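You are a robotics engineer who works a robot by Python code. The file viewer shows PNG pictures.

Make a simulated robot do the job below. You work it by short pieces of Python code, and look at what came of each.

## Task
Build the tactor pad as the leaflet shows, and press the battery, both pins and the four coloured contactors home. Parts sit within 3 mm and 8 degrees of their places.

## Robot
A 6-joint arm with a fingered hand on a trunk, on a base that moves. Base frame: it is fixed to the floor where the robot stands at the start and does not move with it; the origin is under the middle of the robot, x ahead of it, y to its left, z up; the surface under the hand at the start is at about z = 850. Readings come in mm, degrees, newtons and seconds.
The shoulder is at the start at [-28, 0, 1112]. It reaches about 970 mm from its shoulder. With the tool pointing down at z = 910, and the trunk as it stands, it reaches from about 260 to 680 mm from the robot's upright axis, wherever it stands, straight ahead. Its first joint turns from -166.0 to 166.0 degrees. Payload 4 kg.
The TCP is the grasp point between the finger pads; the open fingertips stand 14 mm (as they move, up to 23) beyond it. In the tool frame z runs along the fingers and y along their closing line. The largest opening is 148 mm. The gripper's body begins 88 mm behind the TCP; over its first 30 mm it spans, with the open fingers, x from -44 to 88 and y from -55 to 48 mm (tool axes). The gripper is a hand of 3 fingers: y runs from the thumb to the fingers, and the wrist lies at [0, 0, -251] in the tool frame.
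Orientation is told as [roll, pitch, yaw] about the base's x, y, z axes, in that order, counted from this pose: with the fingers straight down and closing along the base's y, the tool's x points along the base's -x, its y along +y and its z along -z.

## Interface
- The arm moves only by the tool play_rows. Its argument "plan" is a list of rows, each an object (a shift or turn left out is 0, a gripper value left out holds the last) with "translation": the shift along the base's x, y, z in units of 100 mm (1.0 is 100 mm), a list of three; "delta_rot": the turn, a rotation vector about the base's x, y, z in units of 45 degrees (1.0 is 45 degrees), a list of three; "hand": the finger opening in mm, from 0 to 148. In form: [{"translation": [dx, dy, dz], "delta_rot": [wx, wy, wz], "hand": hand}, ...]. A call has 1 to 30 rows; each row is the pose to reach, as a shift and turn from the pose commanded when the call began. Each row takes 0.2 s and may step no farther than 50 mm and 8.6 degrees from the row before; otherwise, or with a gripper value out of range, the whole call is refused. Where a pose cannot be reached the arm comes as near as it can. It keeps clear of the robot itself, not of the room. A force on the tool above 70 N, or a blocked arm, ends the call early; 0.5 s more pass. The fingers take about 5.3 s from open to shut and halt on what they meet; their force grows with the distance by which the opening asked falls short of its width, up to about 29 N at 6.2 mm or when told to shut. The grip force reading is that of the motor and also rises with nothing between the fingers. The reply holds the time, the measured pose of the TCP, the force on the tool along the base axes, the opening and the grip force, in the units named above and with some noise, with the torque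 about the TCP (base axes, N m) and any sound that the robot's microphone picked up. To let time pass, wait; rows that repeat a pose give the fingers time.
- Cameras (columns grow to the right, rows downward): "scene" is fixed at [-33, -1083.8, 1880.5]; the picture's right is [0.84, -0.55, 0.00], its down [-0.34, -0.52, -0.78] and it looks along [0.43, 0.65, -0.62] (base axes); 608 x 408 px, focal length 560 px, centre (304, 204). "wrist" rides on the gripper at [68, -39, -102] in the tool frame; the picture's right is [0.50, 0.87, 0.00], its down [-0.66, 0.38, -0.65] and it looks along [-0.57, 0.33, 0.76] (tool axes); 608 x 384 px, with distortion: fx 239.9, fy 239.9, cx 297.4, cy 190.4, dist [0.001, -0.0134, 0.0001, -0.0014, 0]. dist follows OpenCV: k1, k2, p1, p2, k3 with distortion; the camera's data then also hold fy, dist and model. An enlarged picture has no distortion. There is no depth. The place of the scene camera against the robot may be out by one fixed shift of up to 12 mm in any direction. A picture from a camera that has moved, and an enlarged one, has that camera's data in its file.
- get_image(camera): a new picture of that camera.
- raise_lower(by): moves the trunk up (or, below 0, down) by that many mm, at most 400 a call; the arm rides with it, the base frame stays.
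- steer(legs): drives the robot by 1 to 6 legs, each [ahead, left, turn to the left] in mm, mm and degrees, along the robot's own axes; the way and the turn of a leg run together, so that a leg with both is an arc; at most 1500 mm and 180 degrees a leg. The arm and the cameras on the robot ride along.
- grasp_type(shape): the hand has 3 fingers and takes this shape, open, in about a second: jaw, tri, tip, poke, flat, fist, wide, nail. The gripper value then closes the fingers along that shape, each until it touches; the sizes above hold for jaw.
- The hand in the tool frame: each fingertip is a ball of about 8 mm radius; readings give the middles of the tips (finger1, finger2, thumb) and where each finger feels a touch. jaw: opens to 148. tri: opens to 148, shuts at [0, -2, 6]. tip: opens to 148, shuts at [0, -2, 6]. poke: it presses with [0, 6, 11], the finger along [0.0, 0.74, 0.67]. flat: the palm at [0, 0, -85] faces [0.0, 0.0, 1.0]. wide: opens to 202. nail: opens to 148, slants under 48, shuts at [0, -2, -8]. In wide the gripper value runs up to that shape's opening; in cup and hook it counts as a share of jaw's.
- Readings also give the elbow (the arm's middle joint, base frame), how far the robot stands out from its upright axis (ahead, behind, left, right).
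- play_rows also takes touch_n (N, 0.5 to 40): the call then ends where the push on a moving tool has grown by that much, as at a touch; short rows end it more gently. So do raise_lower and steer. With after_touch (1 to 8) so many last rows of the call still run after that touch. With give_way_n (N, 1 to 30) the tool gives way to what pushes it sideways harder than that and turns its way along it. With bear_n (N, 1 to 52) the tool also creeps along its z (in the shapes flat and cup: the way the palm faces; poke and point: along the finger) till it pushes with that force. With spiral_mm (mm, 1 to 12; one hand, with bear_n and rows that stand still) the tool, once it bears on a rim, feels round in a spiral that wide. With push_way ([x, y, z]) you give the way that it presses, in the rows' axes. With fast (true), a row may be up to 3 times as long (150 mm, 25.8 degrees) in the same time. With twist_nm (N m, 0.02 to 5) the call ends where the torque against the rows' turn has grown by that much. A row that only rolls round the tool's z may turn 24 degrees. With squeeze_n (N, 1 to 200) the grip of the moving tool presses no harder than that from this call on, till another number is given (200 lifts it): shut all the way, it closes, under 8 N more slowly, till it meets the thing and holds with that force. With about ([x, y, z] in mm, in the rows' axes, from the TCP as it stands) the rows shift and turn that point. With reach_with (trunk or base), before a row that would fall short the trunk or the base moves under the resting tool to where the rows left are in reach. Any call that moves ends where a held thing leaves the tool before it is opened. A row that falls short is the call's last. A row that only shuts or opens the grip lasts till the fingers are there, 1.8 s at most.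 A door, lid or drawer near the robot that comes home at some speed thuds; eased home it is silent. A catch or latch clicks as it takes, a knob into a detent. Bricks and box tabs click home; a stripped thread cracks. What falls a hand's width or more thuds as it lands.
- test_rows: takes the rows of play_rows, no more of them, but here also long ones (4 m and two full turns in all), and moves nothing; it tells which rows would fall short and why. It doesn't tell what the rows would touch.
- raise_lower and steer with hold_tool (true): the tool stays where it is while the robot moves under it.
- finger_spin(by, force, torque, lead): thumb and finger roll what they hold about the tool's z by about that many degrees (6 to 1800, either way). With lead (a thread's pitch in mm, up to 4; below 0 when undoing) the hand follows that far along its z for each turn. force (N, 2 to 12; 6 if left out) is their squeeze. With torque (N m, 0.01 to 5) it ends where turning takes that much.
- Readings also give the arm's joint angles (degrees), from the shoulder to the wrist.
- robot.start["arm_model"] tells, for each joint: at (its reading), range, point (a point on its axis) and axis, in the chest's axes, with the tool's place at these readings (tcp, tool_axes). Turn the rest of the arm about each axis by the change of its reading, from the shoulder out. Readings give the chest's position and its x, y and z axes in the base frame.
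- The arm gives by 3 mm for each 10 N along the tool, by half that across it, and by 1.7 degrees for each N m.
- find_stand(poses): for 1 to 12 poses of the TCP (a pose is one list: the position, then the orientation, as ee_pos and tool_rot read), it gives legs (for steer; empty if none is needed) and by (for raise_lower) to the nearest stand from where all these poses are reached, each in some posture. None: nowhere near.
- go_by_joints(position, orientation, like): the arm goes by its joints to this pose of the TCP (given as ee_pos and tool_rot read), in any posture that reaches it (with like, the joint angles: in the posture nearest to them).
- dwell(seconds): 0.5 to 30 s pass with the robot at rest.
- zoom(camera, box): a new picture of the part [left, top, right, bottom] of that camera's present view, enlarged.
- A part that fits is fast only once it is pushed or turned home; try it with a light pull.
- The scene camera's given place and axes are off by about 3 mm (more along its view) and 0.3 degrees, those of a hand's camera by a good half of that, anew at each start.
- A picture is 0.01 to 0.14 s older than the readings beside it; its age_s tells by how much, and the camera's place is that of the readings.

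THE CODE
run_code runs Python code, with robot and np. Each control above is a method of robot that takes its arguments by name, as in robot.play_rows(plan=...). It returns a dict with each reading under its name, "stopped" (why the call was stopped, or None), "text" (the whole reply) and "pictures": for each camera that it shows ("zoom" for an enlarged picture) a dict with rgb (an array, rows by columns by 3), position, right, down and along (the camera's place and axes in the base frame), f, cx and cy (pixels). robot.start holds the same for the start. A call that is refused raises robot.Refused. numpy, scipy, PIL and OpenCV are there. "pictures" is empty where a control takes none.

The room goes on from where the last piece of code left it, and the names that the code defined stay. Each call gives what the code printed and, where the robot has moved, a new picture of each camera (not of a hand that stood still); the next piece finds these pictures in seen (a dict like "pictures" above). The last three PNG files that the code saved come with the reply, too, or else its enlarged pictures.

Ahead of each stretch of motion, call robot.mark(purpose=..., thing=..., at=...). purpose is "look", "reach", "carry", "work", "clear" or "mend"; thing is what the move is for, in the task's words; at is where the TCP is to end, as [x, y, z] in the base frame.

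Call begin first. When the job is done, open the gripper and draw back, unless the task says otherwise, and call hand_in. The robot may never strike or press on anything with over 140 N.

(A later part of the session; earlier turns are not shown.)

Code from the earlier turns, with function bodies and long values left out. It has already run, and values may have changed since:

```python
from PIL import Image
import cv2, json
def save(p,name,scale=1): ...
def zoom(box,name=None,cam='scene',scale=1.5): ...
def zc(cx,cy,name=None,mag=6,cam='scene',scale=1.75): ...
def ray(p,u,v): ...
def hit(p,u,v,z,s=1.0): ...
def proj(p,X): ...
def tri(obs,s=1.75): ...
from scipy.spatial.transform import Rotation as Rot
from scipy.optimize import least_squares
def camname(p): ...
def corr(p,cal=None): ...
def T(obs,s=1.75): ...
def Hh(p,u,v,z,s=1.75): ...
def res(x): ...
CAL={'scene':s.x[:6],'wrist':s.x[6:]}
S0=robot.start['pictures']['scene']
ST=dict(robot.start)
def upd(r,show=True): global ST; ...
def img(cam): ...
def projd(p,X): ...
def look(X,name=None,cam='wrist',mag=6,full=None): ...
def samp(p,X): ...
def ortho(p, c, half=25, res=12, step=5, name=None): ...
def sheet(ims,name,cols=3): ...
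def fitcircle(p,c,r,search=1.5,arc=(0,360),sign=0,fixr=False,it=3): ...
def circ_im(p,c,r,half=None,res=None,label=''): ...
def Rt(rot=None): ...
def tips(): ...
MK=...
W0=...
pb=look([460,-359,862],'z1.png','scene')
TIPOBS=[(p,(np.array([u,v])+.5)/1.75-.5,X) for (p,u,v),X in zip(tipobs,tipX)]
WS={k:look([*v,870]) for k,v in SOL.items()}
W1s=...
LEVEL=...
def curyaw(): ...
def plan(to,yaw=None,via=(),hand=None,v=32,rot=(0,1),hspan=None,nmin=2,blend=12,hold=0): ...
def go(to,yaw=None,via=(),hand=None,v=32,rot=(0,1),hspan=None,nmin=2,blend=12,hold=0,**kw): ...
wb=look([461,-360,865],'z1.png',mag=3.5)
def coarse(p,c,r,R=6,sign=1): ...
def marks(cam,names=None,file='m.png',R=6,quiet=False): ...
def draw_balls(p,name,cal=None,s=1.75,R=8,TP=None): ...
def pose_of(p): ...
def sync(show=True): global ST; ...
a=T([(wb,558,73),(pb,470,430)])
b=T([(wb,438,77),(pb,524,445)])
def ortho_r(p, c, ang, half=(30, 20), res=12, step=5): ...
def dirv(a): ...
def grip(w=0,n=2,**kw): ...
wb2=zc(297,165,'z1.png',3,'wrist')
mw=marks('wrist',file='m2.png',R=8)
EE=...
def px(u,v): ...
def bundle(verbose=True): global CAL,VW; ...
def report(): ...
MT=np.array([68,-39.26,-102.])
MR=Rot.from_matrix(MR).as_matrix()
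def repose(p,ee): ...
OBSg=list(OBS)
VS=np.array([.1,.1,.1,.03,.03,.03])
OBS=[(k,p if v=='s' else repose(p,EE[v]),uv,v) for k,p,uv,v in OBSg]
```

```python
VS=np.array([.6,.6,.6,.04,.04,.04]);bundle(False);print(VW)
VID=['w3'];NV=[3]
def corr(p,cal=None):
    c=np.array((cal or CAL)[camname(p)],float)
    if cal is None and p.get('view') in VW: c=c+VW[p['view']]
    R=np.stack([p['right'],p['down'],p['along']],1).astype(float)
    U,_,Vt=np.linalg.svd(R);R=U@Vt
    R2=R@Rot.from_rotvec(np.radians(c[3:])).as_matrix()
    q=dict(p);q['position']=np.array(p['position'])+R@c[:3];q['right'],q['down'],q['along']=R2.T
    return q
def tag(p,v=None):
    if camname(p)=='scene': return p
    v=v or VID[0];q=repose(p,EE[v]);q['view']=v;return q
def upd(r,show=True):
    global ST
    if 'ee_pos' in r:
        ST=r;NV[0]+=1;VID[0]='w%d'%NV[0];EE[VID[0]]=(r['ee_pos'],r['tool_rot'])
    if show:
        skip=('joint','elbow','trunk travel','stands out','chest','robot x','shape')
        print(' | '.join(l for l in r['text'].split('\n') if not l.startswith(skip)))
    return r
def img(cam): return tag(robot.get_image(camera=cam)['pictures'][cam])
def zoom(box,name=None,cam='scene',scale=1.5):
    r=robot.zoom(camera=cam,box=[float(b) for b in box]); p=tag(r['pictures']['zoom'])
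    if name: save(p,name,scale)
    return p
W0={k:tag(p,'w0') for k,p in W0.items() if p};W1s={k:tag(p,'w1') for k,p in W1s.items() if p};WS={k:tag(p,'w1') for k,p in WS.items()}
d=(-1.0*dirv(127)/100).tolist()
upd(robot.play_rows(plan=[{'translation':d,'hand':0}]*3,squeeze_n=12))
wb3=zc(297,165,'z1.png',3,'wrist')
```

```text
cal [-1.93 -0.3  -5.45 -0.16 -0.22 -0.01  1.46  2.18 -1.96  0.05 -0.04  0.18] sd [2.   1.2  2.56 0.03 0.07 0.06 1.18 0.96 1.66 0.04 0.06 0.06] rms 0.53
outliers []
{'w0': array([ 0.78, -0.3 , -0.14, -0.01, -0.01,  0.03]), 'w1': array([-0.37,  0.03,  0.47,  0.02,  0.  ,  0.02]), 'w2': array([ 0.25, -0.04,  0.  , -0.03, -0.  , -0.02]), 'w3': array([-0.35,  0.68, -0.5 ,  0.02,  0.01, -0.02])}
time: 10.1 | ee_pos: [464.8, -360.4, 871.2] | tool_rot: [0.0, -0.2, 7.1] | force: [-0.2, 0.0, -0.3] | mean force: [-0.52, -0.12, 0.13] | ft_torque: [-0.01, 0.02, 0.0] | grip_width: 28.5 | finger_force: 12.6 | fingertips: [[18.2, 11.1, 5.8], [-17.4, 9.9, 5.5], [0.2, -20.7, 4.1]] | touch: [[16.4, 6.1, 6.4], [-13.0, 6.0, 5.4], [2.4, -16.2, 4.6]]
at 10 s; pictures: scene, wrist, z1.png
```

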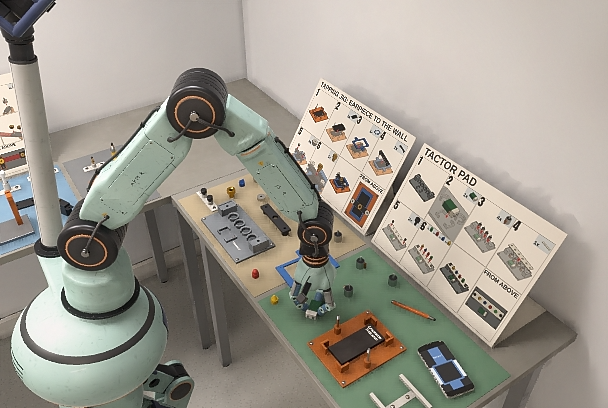

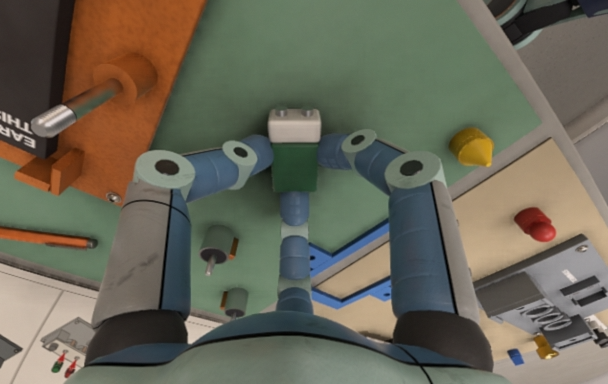

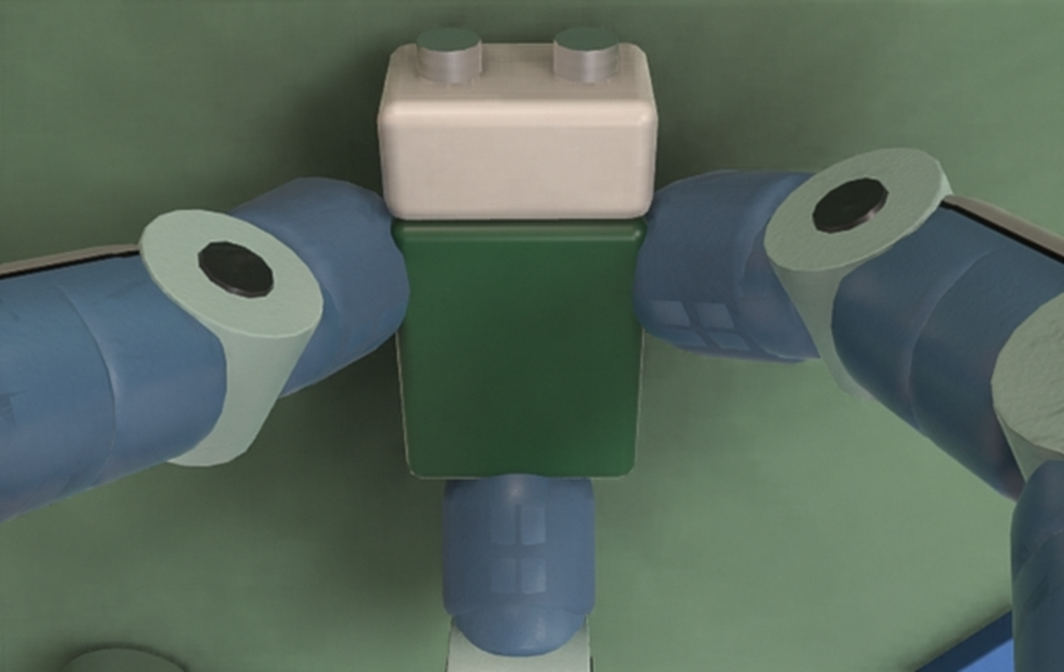

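```python
robot.mark(purpose='carry',thing='battery',at=[408.5,-8,879])
p0=ST['ee_pos']
go([408.5,-8,896],60.5,via=[[p0[0],p0[1],928],[408.5,-8,928]],rot=(.15,.9),blend=14,v=30,hold=1)
wh=zc(297,150,'z1.png',2.6,'wrist');sh=look([408.5,-15,880],'z2.png','scene')
mw=marks('wrist',[k for k in MK if k[0]!='t'],file='m2.png',R=8)
```

```text
time: 13.5 | ee_pos: [415.1, -43.0, 928.4] | tool_rot: [-0.3, 0.5, 53.3] | force: [0.7, -0.4, 1.1] | ft_torque: [-0.03, 0.0, 0.0] | grip_width: 12.1 | finger_force: 0.1 | fingertips: [[11.3, 6.0, 4.5], [-10.2, 5.9, 5.3], [-0.2, -14.0, 5.6]] | stopped in row 16: the held thing left the tool; the commanded pose is now the measured one
STOPPED: stopped in row 16: the held thing left the tool; the commanded pose is now the measured one
holeL [-0.38  0.22  0.  ] 4.33 0.06 0.95
ph0 [-0.22  1.12  0.  ] 4.52 0.05 0.95
ph1 [-0.21  1.09  0.  ] 5.93 0.05 0.95
ph2 [0.05 1.21 0.  ] 5.94 0.04 0.94
holeR [-0.02  0.85  0.  ] 4.31 0.03 0.94
ph3 [0.3  1.22 0.  ] 5.94 0.03 0.94
blackh2 [0.05 1.02 0.  ] 3.58 0.03 0.89
at 14 s; pictures: scene, wrist, z1.png, z2.png, m2.png
```

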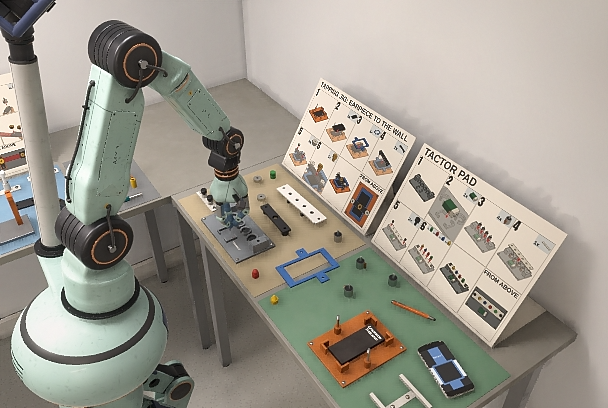

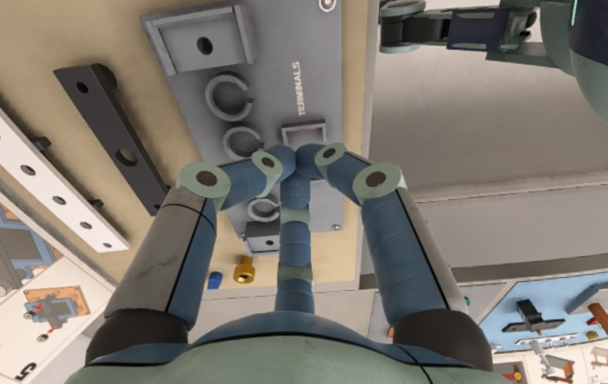

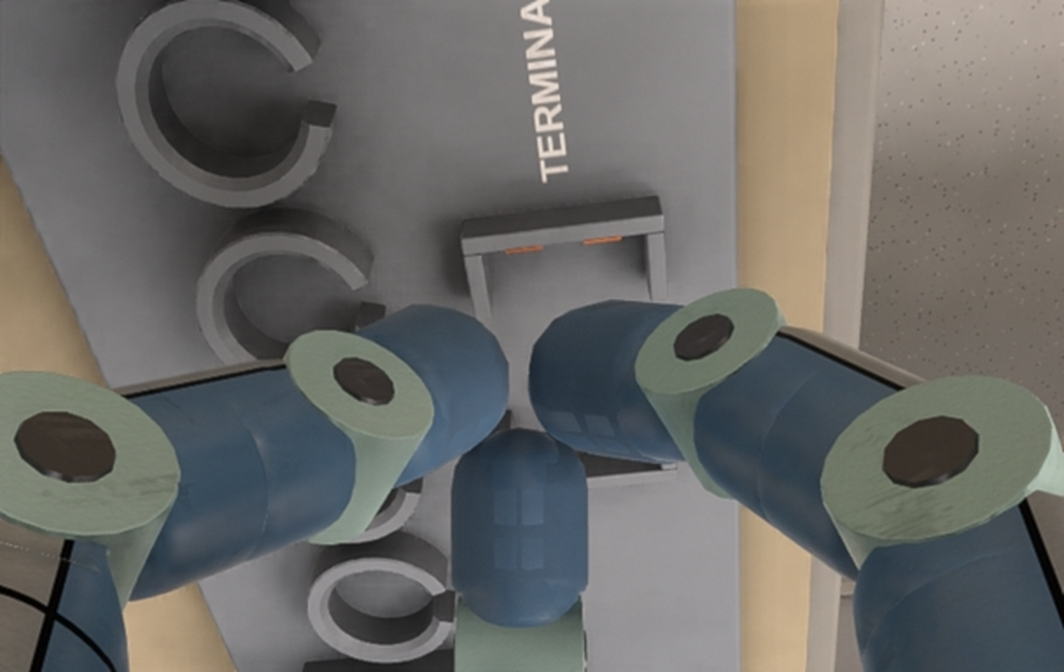

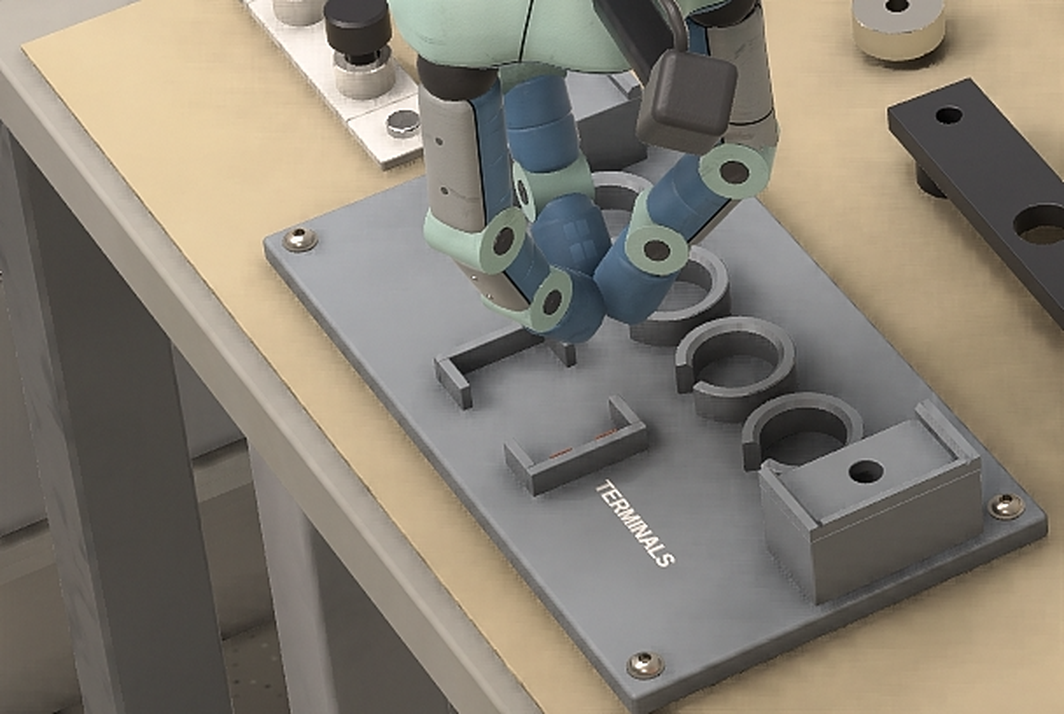

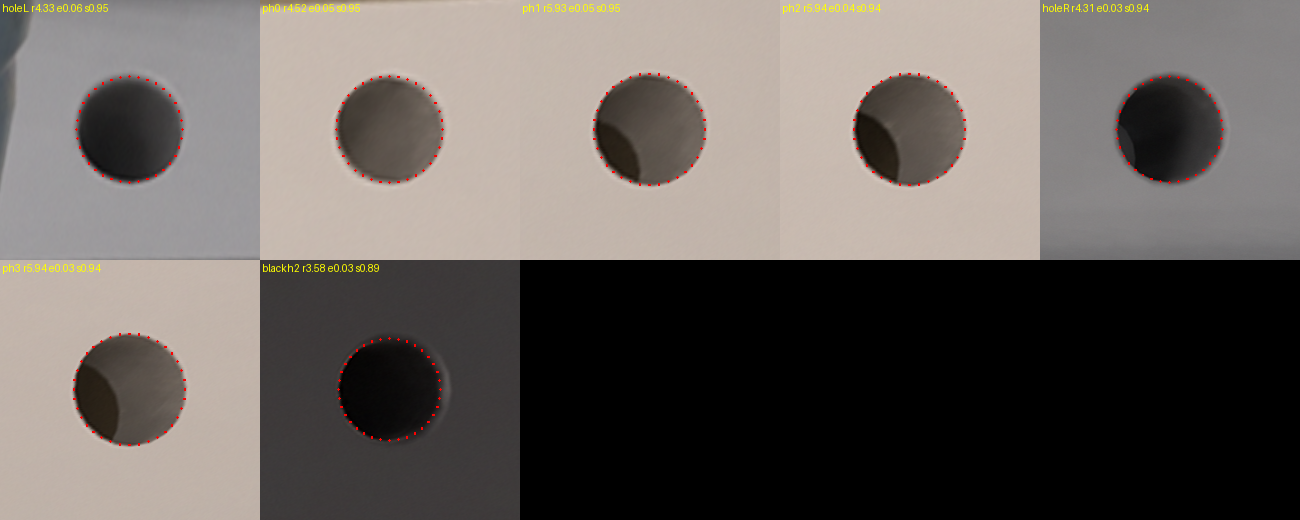

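```python
OBS+=[o+(VID[0],) for k,o in mw.items()];WH=wh
zoom([190,190,400,330],'z1.png',scale=1.75)
zoom([60,250,300,408],'z2.png',scale=1.75)
save(img('scene'),'z3.png',2)
```

```text
at 14 s; pictures: z1.png, z2.png, z3.png
```

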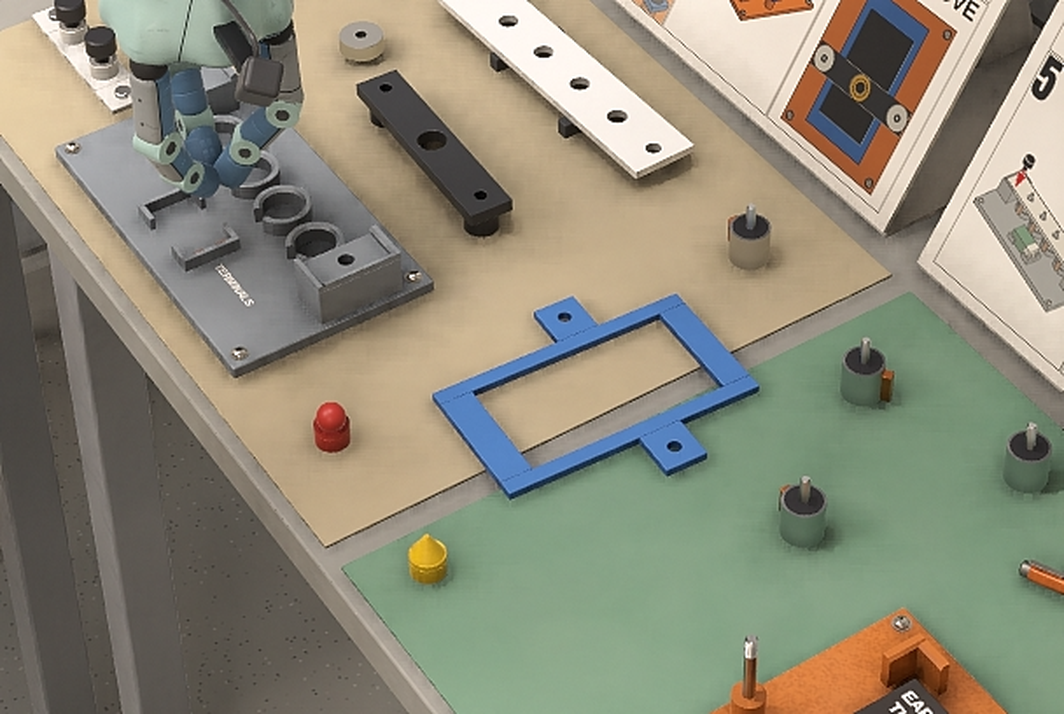

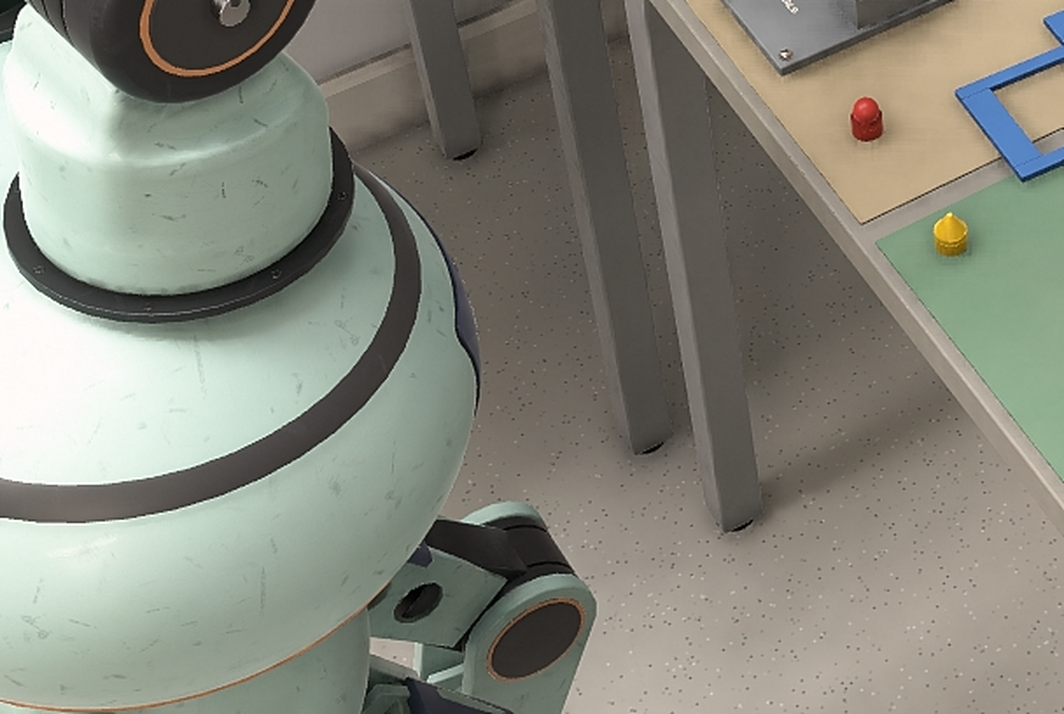

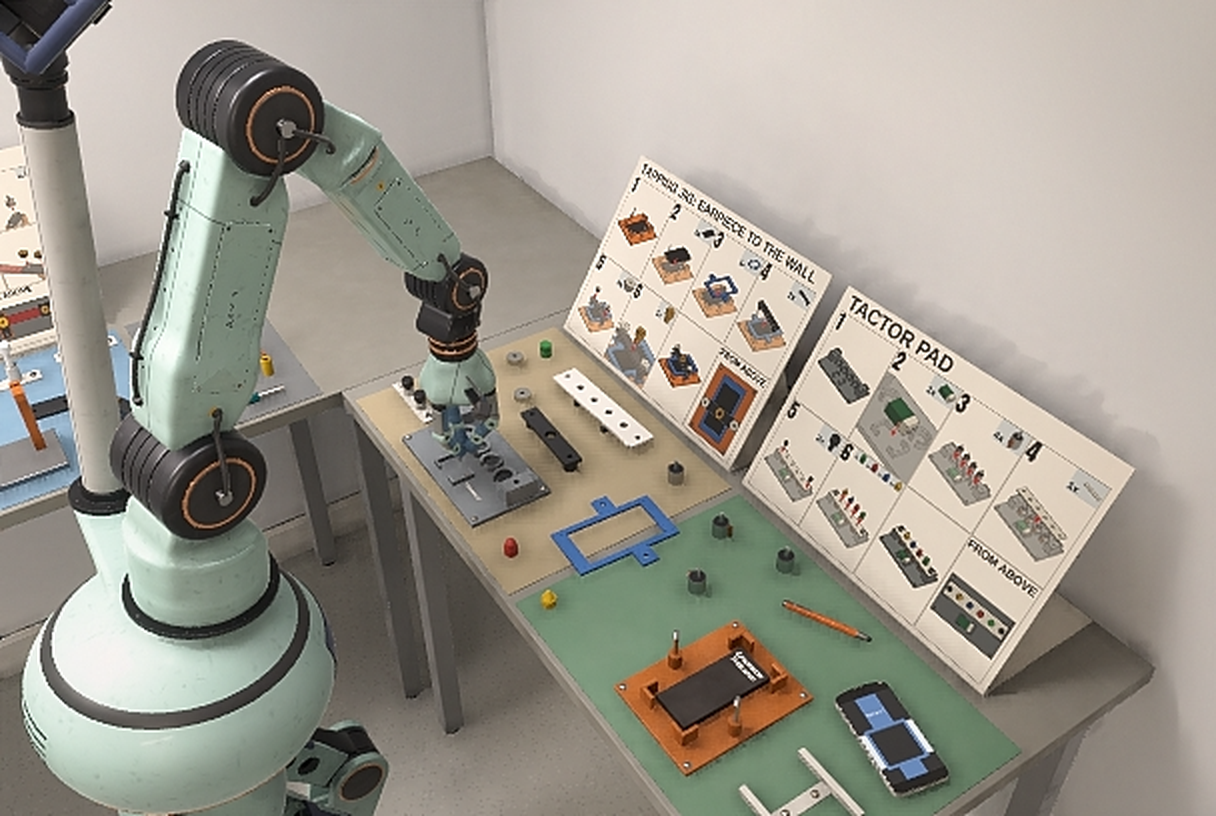

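```python
print(ST['text'])
zoom([0,0,304,192],'z1.png','wrist',1.75)
zoom([304,0,608,192],'z2.png','wrist',1.75)
zoom([100,160,404,352],'z3.png','wrist',1.75)
```

```text
time: 13.5
ee_pos: [415.1, -43.0, 928.4]
tool_rot: [-0.3, 0.5, 53.3]
force: [0.7, -0.4, 1.1]
ft_torque: [-0.03, 0.0, 0.0]
grip_width: 12.1
finger_force: 0.1
shape: jaw
fingertips: [[11.3, 6.0, 4.5], [-10.2, 5.9, 5.3], [-0.2, -14.0, 5.6]]
joint angles: [-14.0, 9.2, 0.0, 132.7, -4.8, 30.4, -125.5]
elbow: [218.4, -100.0, 1459.5]
joints allow a turn about the tool's z of: [300.0, -40.0]
trunk travel left (down, up): [-263.0, 54.0]
robot x, y, heading: [100.1, -121.6, -0.2]
stands out: [372.0, 286.0, 358.0, 260.0]
chest position: [42.7, -122.4, 1116.5]
chest axes: [[0.9896, -0.0031, -0.144], [0.003, 1.0, -0.0003], [0.144, -0.0001, 0.9896]]
stopped in row 16: the held thing left the tool; the commanded pose is now the measured one
at 14 s; pictures: z1.png, z2.png, z3.png
```

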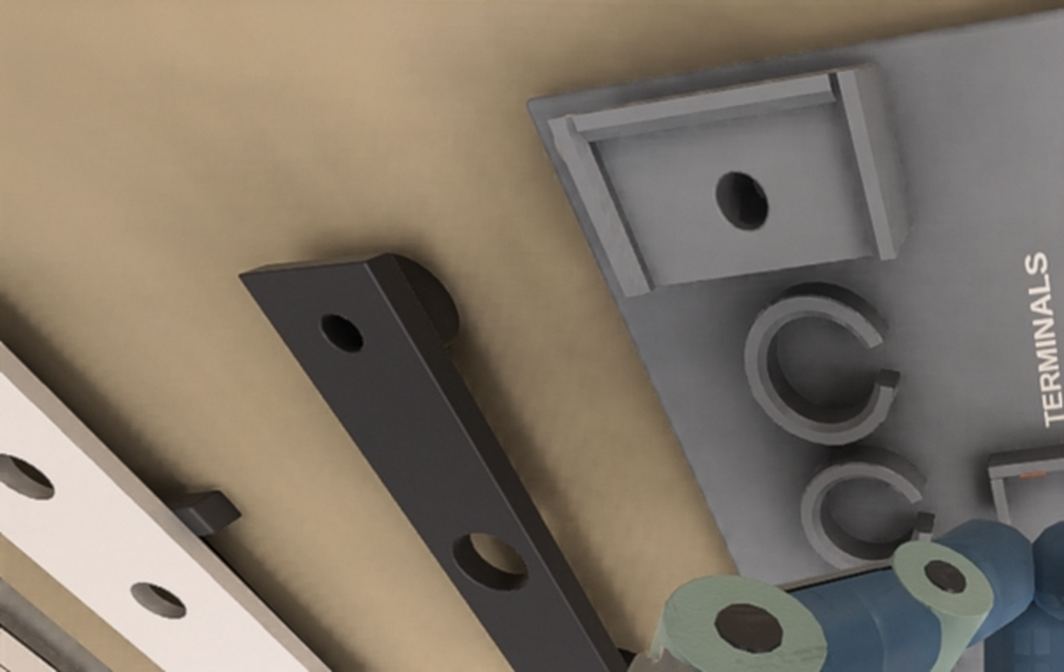

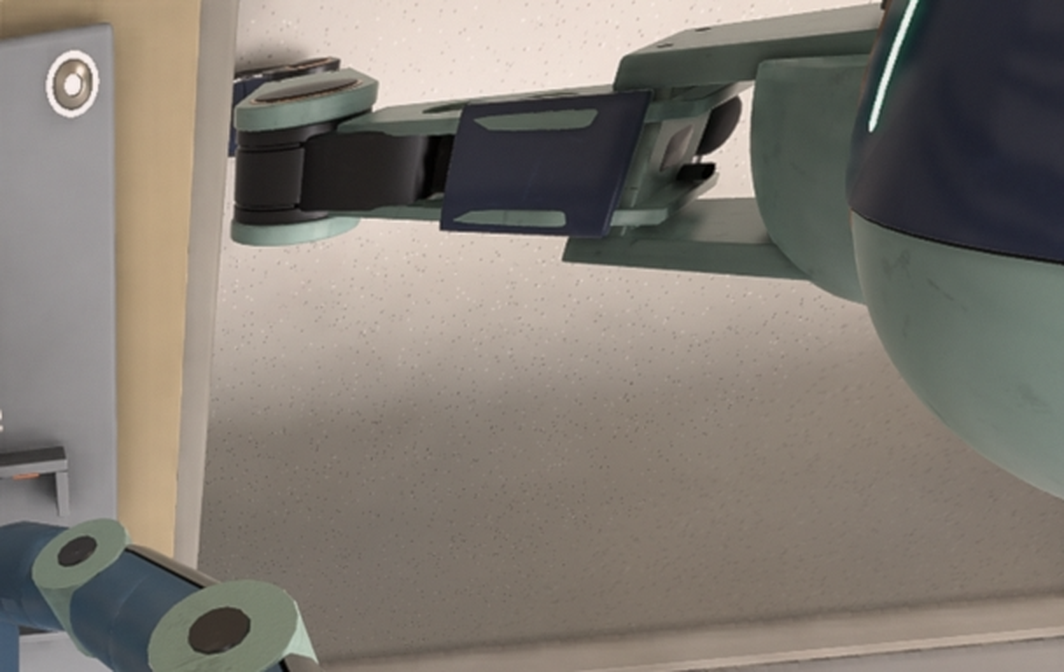

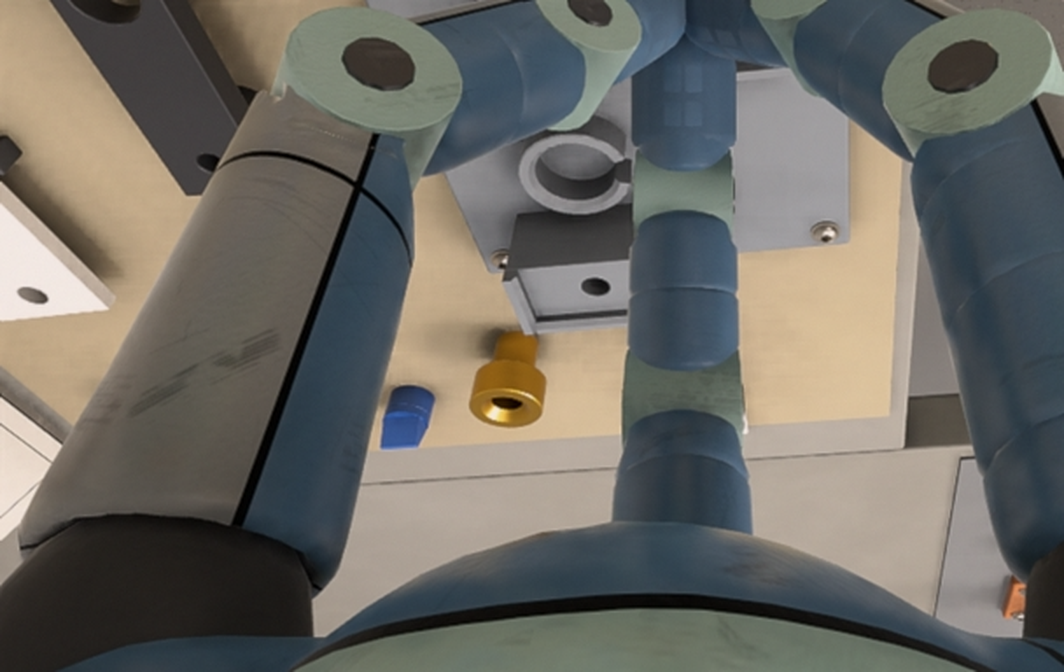

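```python
robot.mark(purpose='mend',thing='battery',at=ST['ee_pos'])
r=upd(robot.dwell(seconds=0.5))
S1=img('scene');D=np.abs(cv2.GaussianBlur(S1['rgb'].astype(np.float32),(0,0),1)-cv2.GaussianBlur(S0['rgb'].astype(np.float32),(0,0),1))
Image.fromarray(np.clip(D*4,0,255).astype(np.uint8)).resize((1216,816)).save('z1.png')
zoom([130,320,330,408],'z2.png',scale=1.75)
```

```text
time: 14.7 | ee_pos: [415.0, -43.4, 928.5] | tool_rot: [-0.2, 0.4, 53.3] | force: [0.3, 0.9, -1.0] | mean force: [-0.24, -0.08, -0.14] | ft_torque: [0.01, -0.02, 0.03] | grip_width: 0.0 | finger_force: 3.1 | fingertips: [[5.5, 4.0, 7.5], [-6.3, 4.5, 6.7], [-0.4, -6.1, 7.5]]
at 15 s; pictures: scene, wrist, z1.png, z2.png
```

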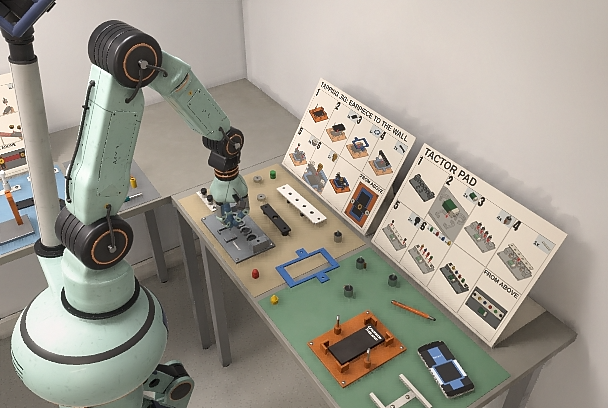

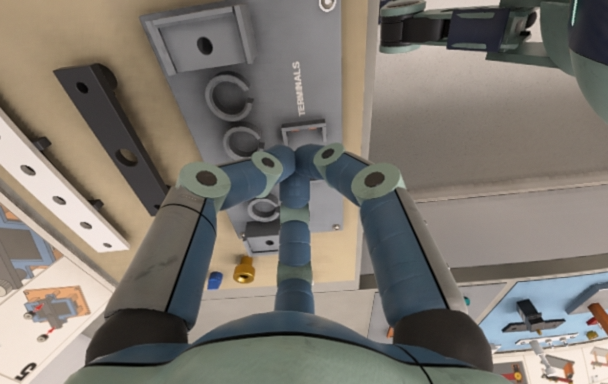

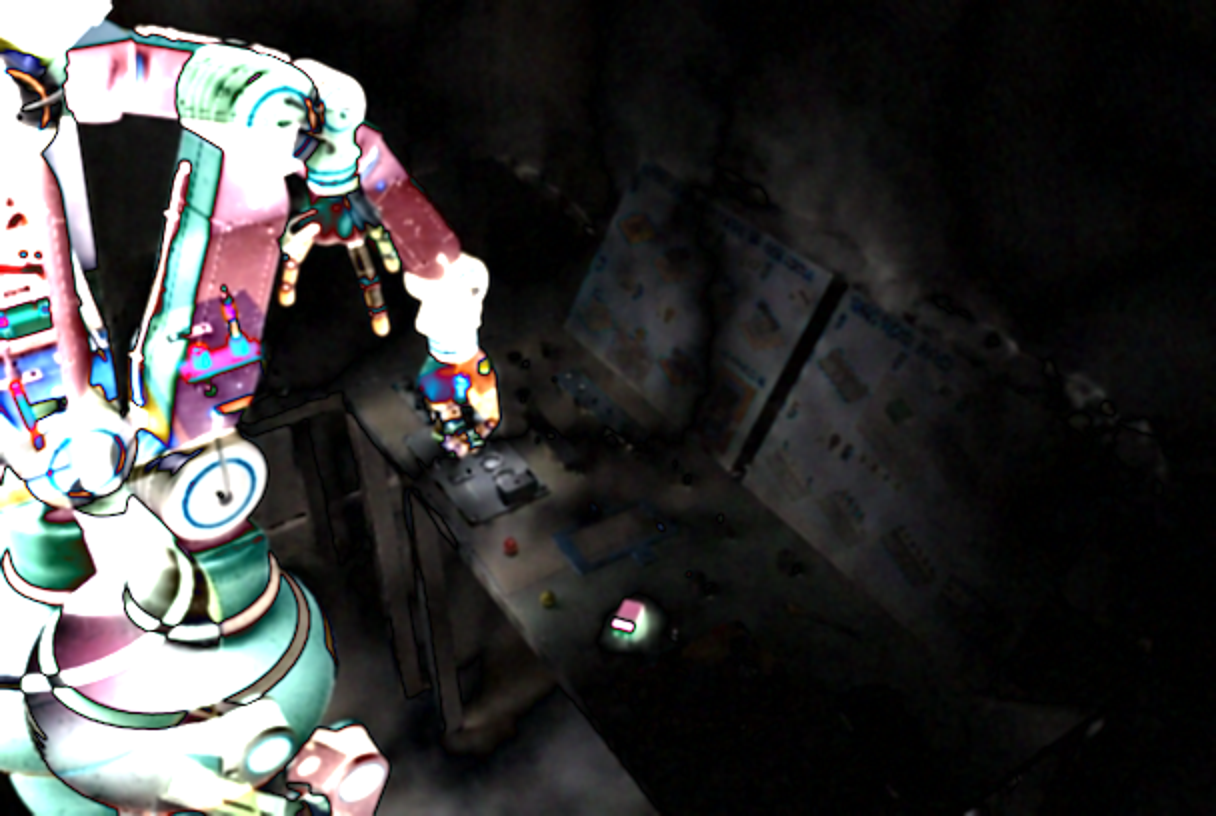

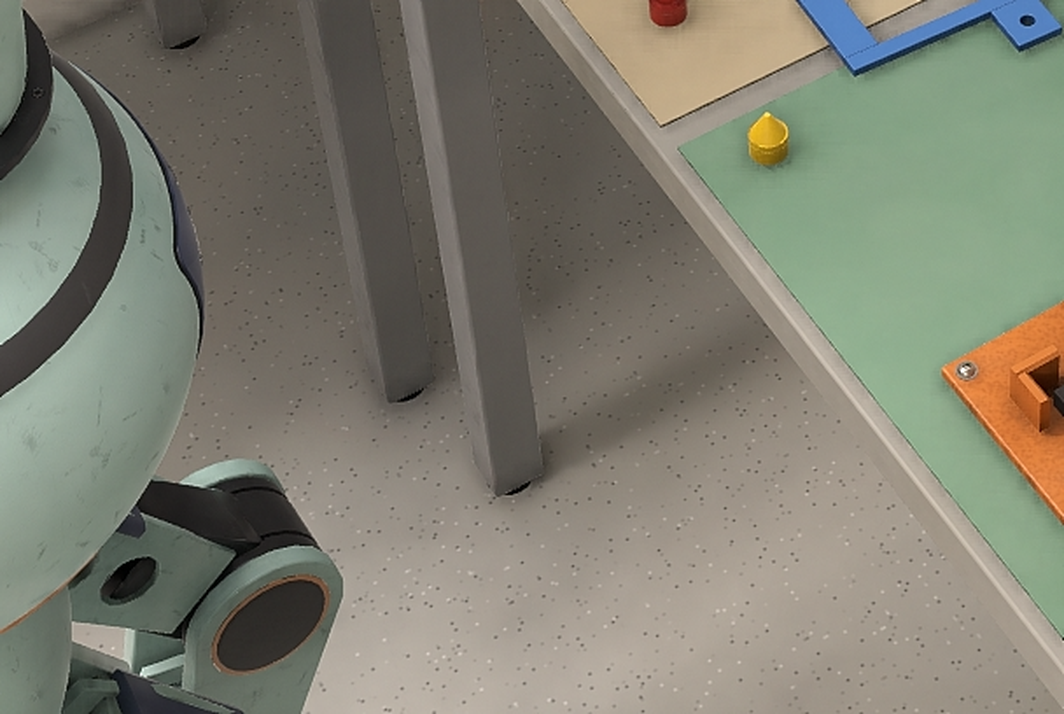

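```python
robot.mark(purpose='mend',thing='battery',at=[350,-400,1060])
go([350,-400,1060],-120,via=[[412,-70,1000]],hand=148,hspan=.2,blend=25)
save(img('wrist'),'z1.png',2)
```

```text
time: 19.8 | ee_pos: [349.5, -398.0, 1059.8] | tool_rot: [0.1, 0.3, -119.8] | force: [0.0, -0.3, -1.5] | ft_torque: [-0.02, 0.0, 0.03] | grip_width: 147.1 | finger_force: 0.1 | fingertips: [[71.1, 41.2, 6.2], [-70.6, 41.8, 6.0], [-0.1, -81.5, 6.1]]
at 20 s; pictures: scene, wrist, z1.png
```

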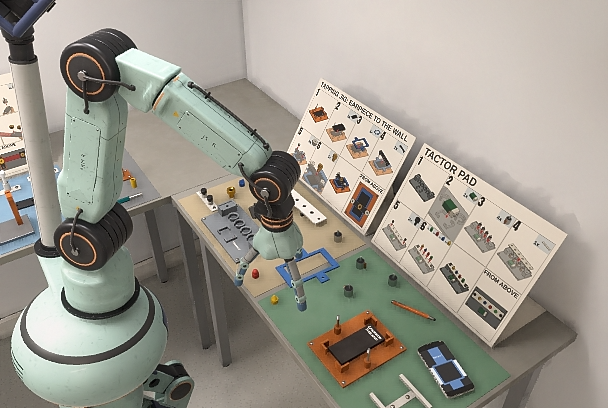

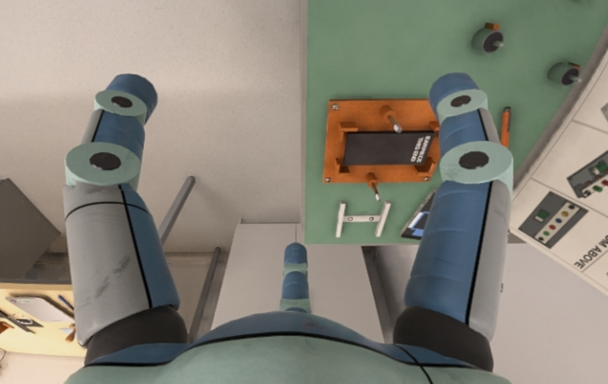

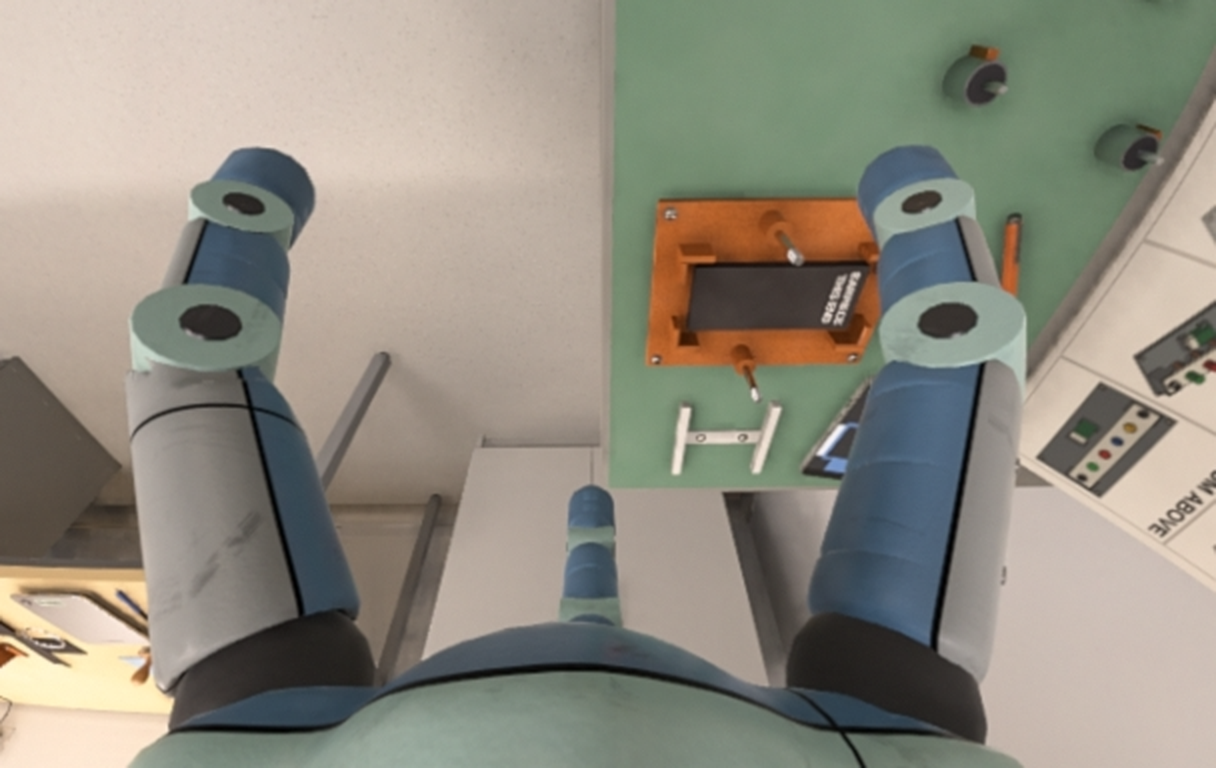

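```python
FULL=[tag(robot.start['pictures']['wrist'],'w0'),img('wrist')]
mw=marks('wrist',['s2','s3','s4'],file=None,R=8);OBS+=[o+(VID[0],) for k,o in mw.items()]
S1=img('scene')
sheet([ortho(P,[300,-300,0],1000,.3,200) for P in FULL+[S1]],'z1.png',3)
zoom([0,60,400,330],'z2.png',scale=1.75)
zoom([0,0,330,260],'z3.png','wrist',1.75)
```

```text
s3 [-2.41 -0.19  0.  ] 9.52 0.03 0.87
s4 [-2.5   0.33  0.  ] 9.53 0.03 0.83
at 20 s; pictures: z1.png, z2.png, z3.png
```

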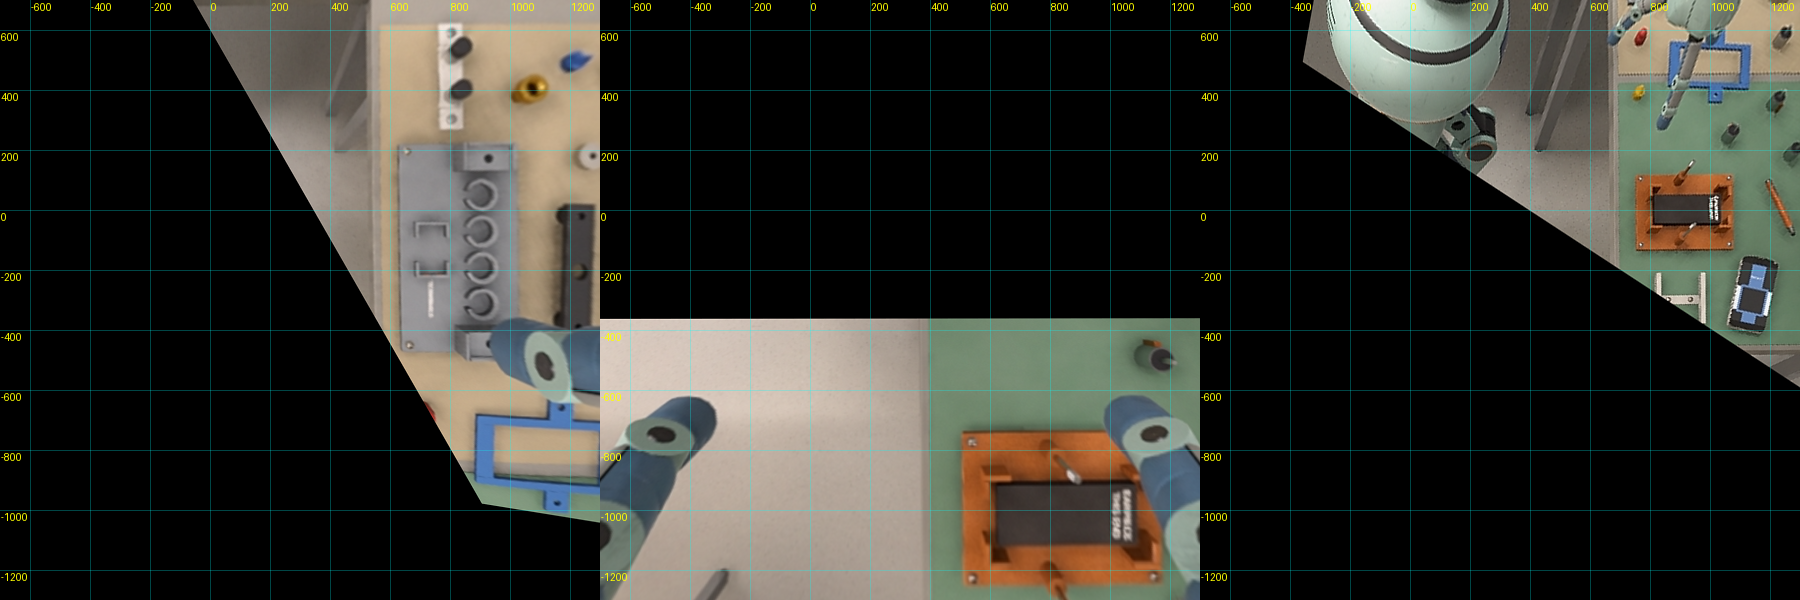

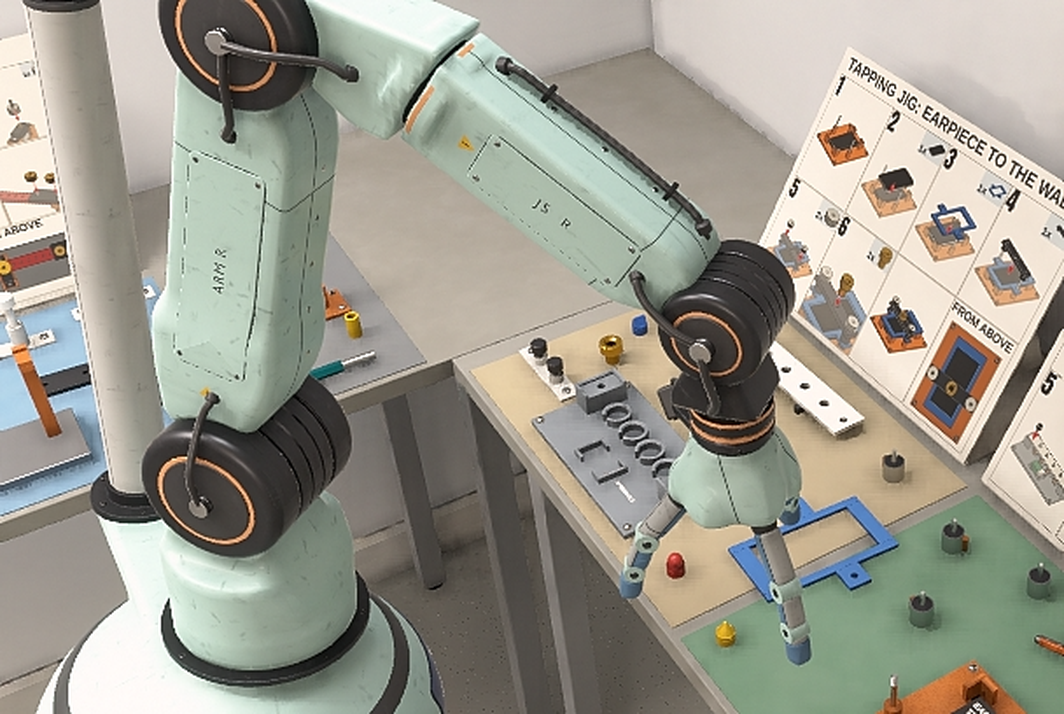

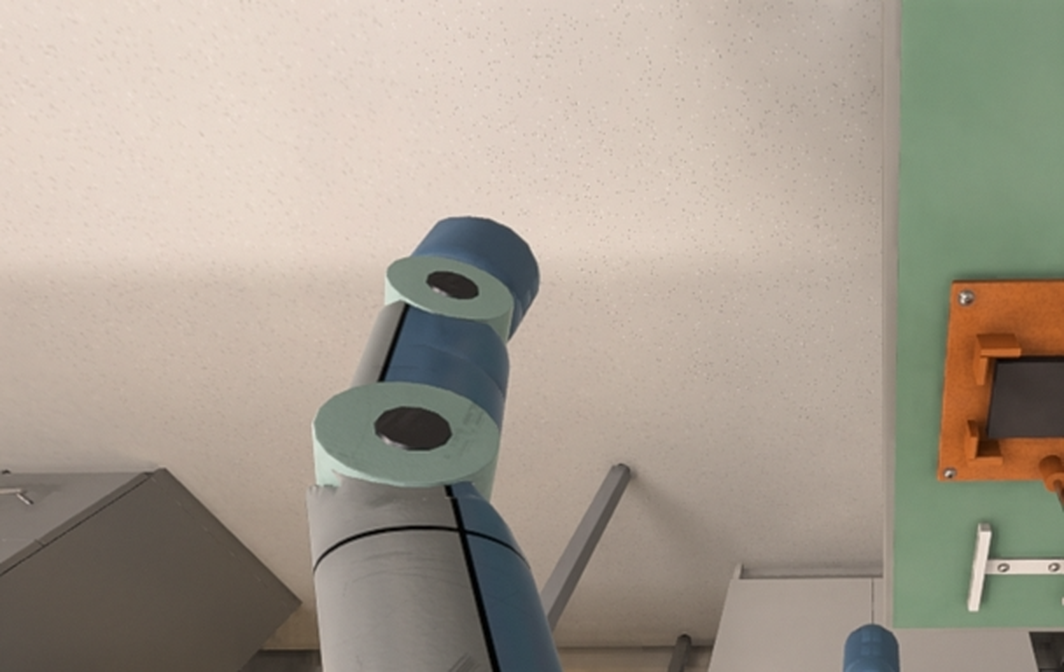

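```python
robot.mark(purpose='mend',thing='battery',at=[250,-480,930])
go([250,-480,930],10)
save(img('wrist'),'z1.png',2);FULL.append(img('wrist'))
```

```text
time: 24.0 | ee_pos: [252.5, -481.4, 928.0] | tool_rot: [-0.2, 0.7, 9.5] | force: [0.2, 0.5, -0.3] | ft_torque: [0.01, 0.01, 0.01] | grip_width: 147.1 | finger_force: 0.1 | fingertips: [[71.1, 41.2, 6.2], [-70.6, 41.8, 6.0], [-0.1, -81.5, 6.1]]
at 24 s; pictures: scene, wrist, z1.png
```

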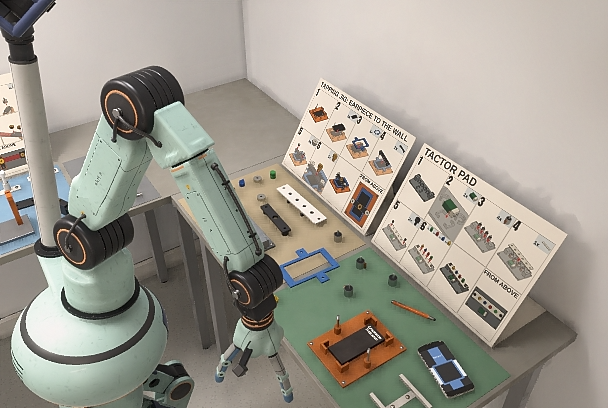

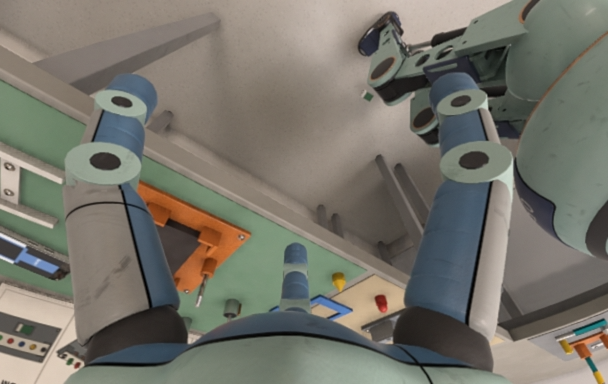

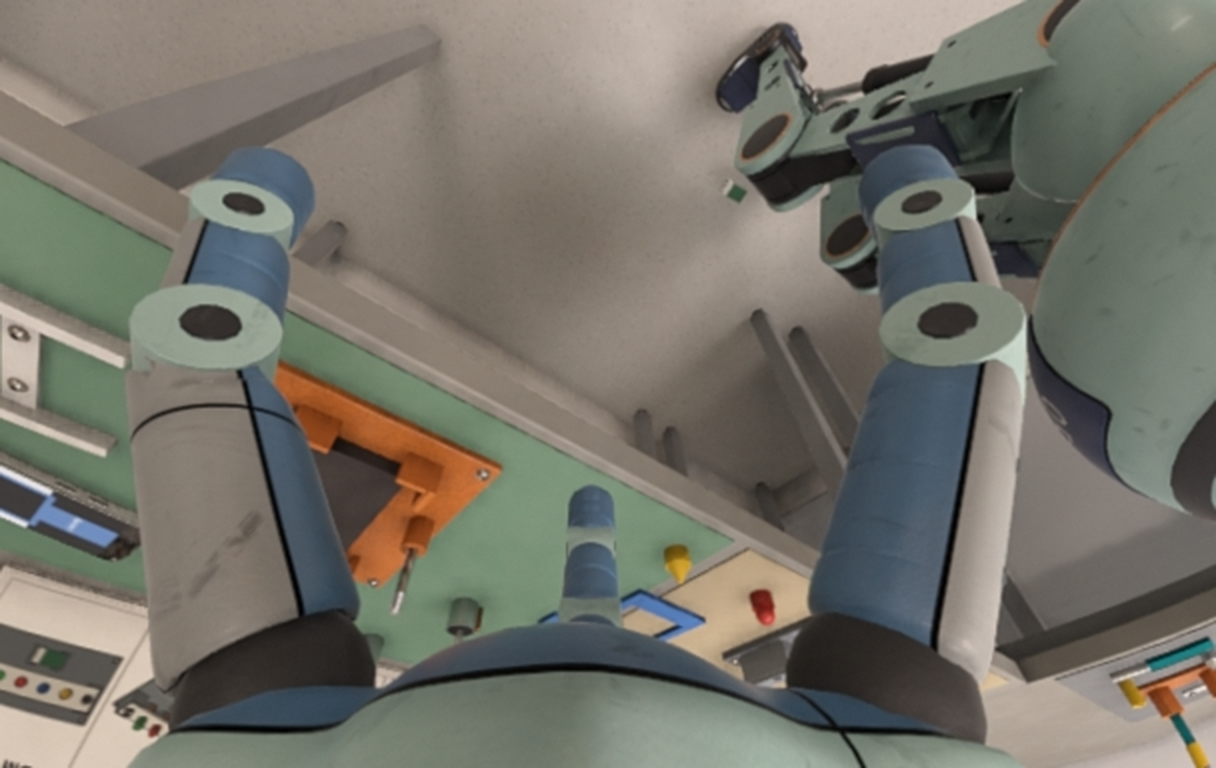

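```python
pf=zc(367,95,'z1.png',6,'wrist')
a=pf['rgb'].astype(int);m=((a[...,1]-a[...,0])>14)&(a[...,0]<70);m[:,350:]=0;m[:140]=0
v,u=np.nonzero(m);print(u.mean()*1.75,v.mean()*1.75,len(u));BF=Hh(pf,u.mean(),v.mean(),12,1);print(BF)
for n,uv in dict(leg=(215,18),leg2=(379,158),toe=(361,50),heel=(392,14)).items():
    P=FULL[-1];K=np.array([[P['f'],0,P['cx']],[0,P['f'],P['cy']],[0,0,1]]);q=cv2.undistortPoints(np.array([[uv]],float),K,P['dist'],P=K)[0,0];print(n,Hh(P,*q,0,1))
for yaw in (0,-90):
    for z in (16,60):
        print(yaw,z,robot.find_stand(poses=[[BF[0],BF[1],z,0,0,yaw]])['text'])
print(ST['text'])
```

```text
544.6156573922532 357.26732133115115 1833
[268.5  -75.57  12.  ]
leg [ 432.43 -701.18    0.  ]
leg2 [434.69 209.54   0.  ]
toe [ 173.03 -228.41    0.  ]
heel [  28.85 -229.4     0.  ]
0 16 legs: None
by: None
0 60 legs: None
by: None
-90 16 legs: None
by: None
-90 60 legs: [[0.0, -225.0, 0.0]]
by: -200.0
time: 24.0
ee_pos: [252.5, -481.4, 928.0]
tool_rot: [-0.2, 0.7, 9.5]
force: [0.2, 0.5, -0.3]
ft_torque: [0.01, 0.01, 0.01]
grip_width: 147.1
finger_force: 0.1
shape: jaw
fingertips: [[71.1, 41.2, 6.2], [-70.6, 41.8, 6.0], [-0.1, -81.5, 6.1]]
joint angles: [64.1, 18.4, 0.0, 123.6, 11.6, 35.0, -173.0]
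elbow: [184.5, -262.7, 1440.7]
joints allow a turn about the tool's z of: [350.0, 0.0]
trunk travel left (down, up): [-263.0, 54.0]
robot x, y, heading: [100.0, -121.7, -0.2]
stands out: [260.0, 286.0, 358.0, 450.0]
chest position: [42.6, -122.8, 1116.5]
chest axes: [[0.9896, -0.003, -0.1439], [0.003, 1.0, 0.0], [0.1439, -0.0005, 0.9896]]
at 24 s; pictures: scene, wrist, z1.png
```

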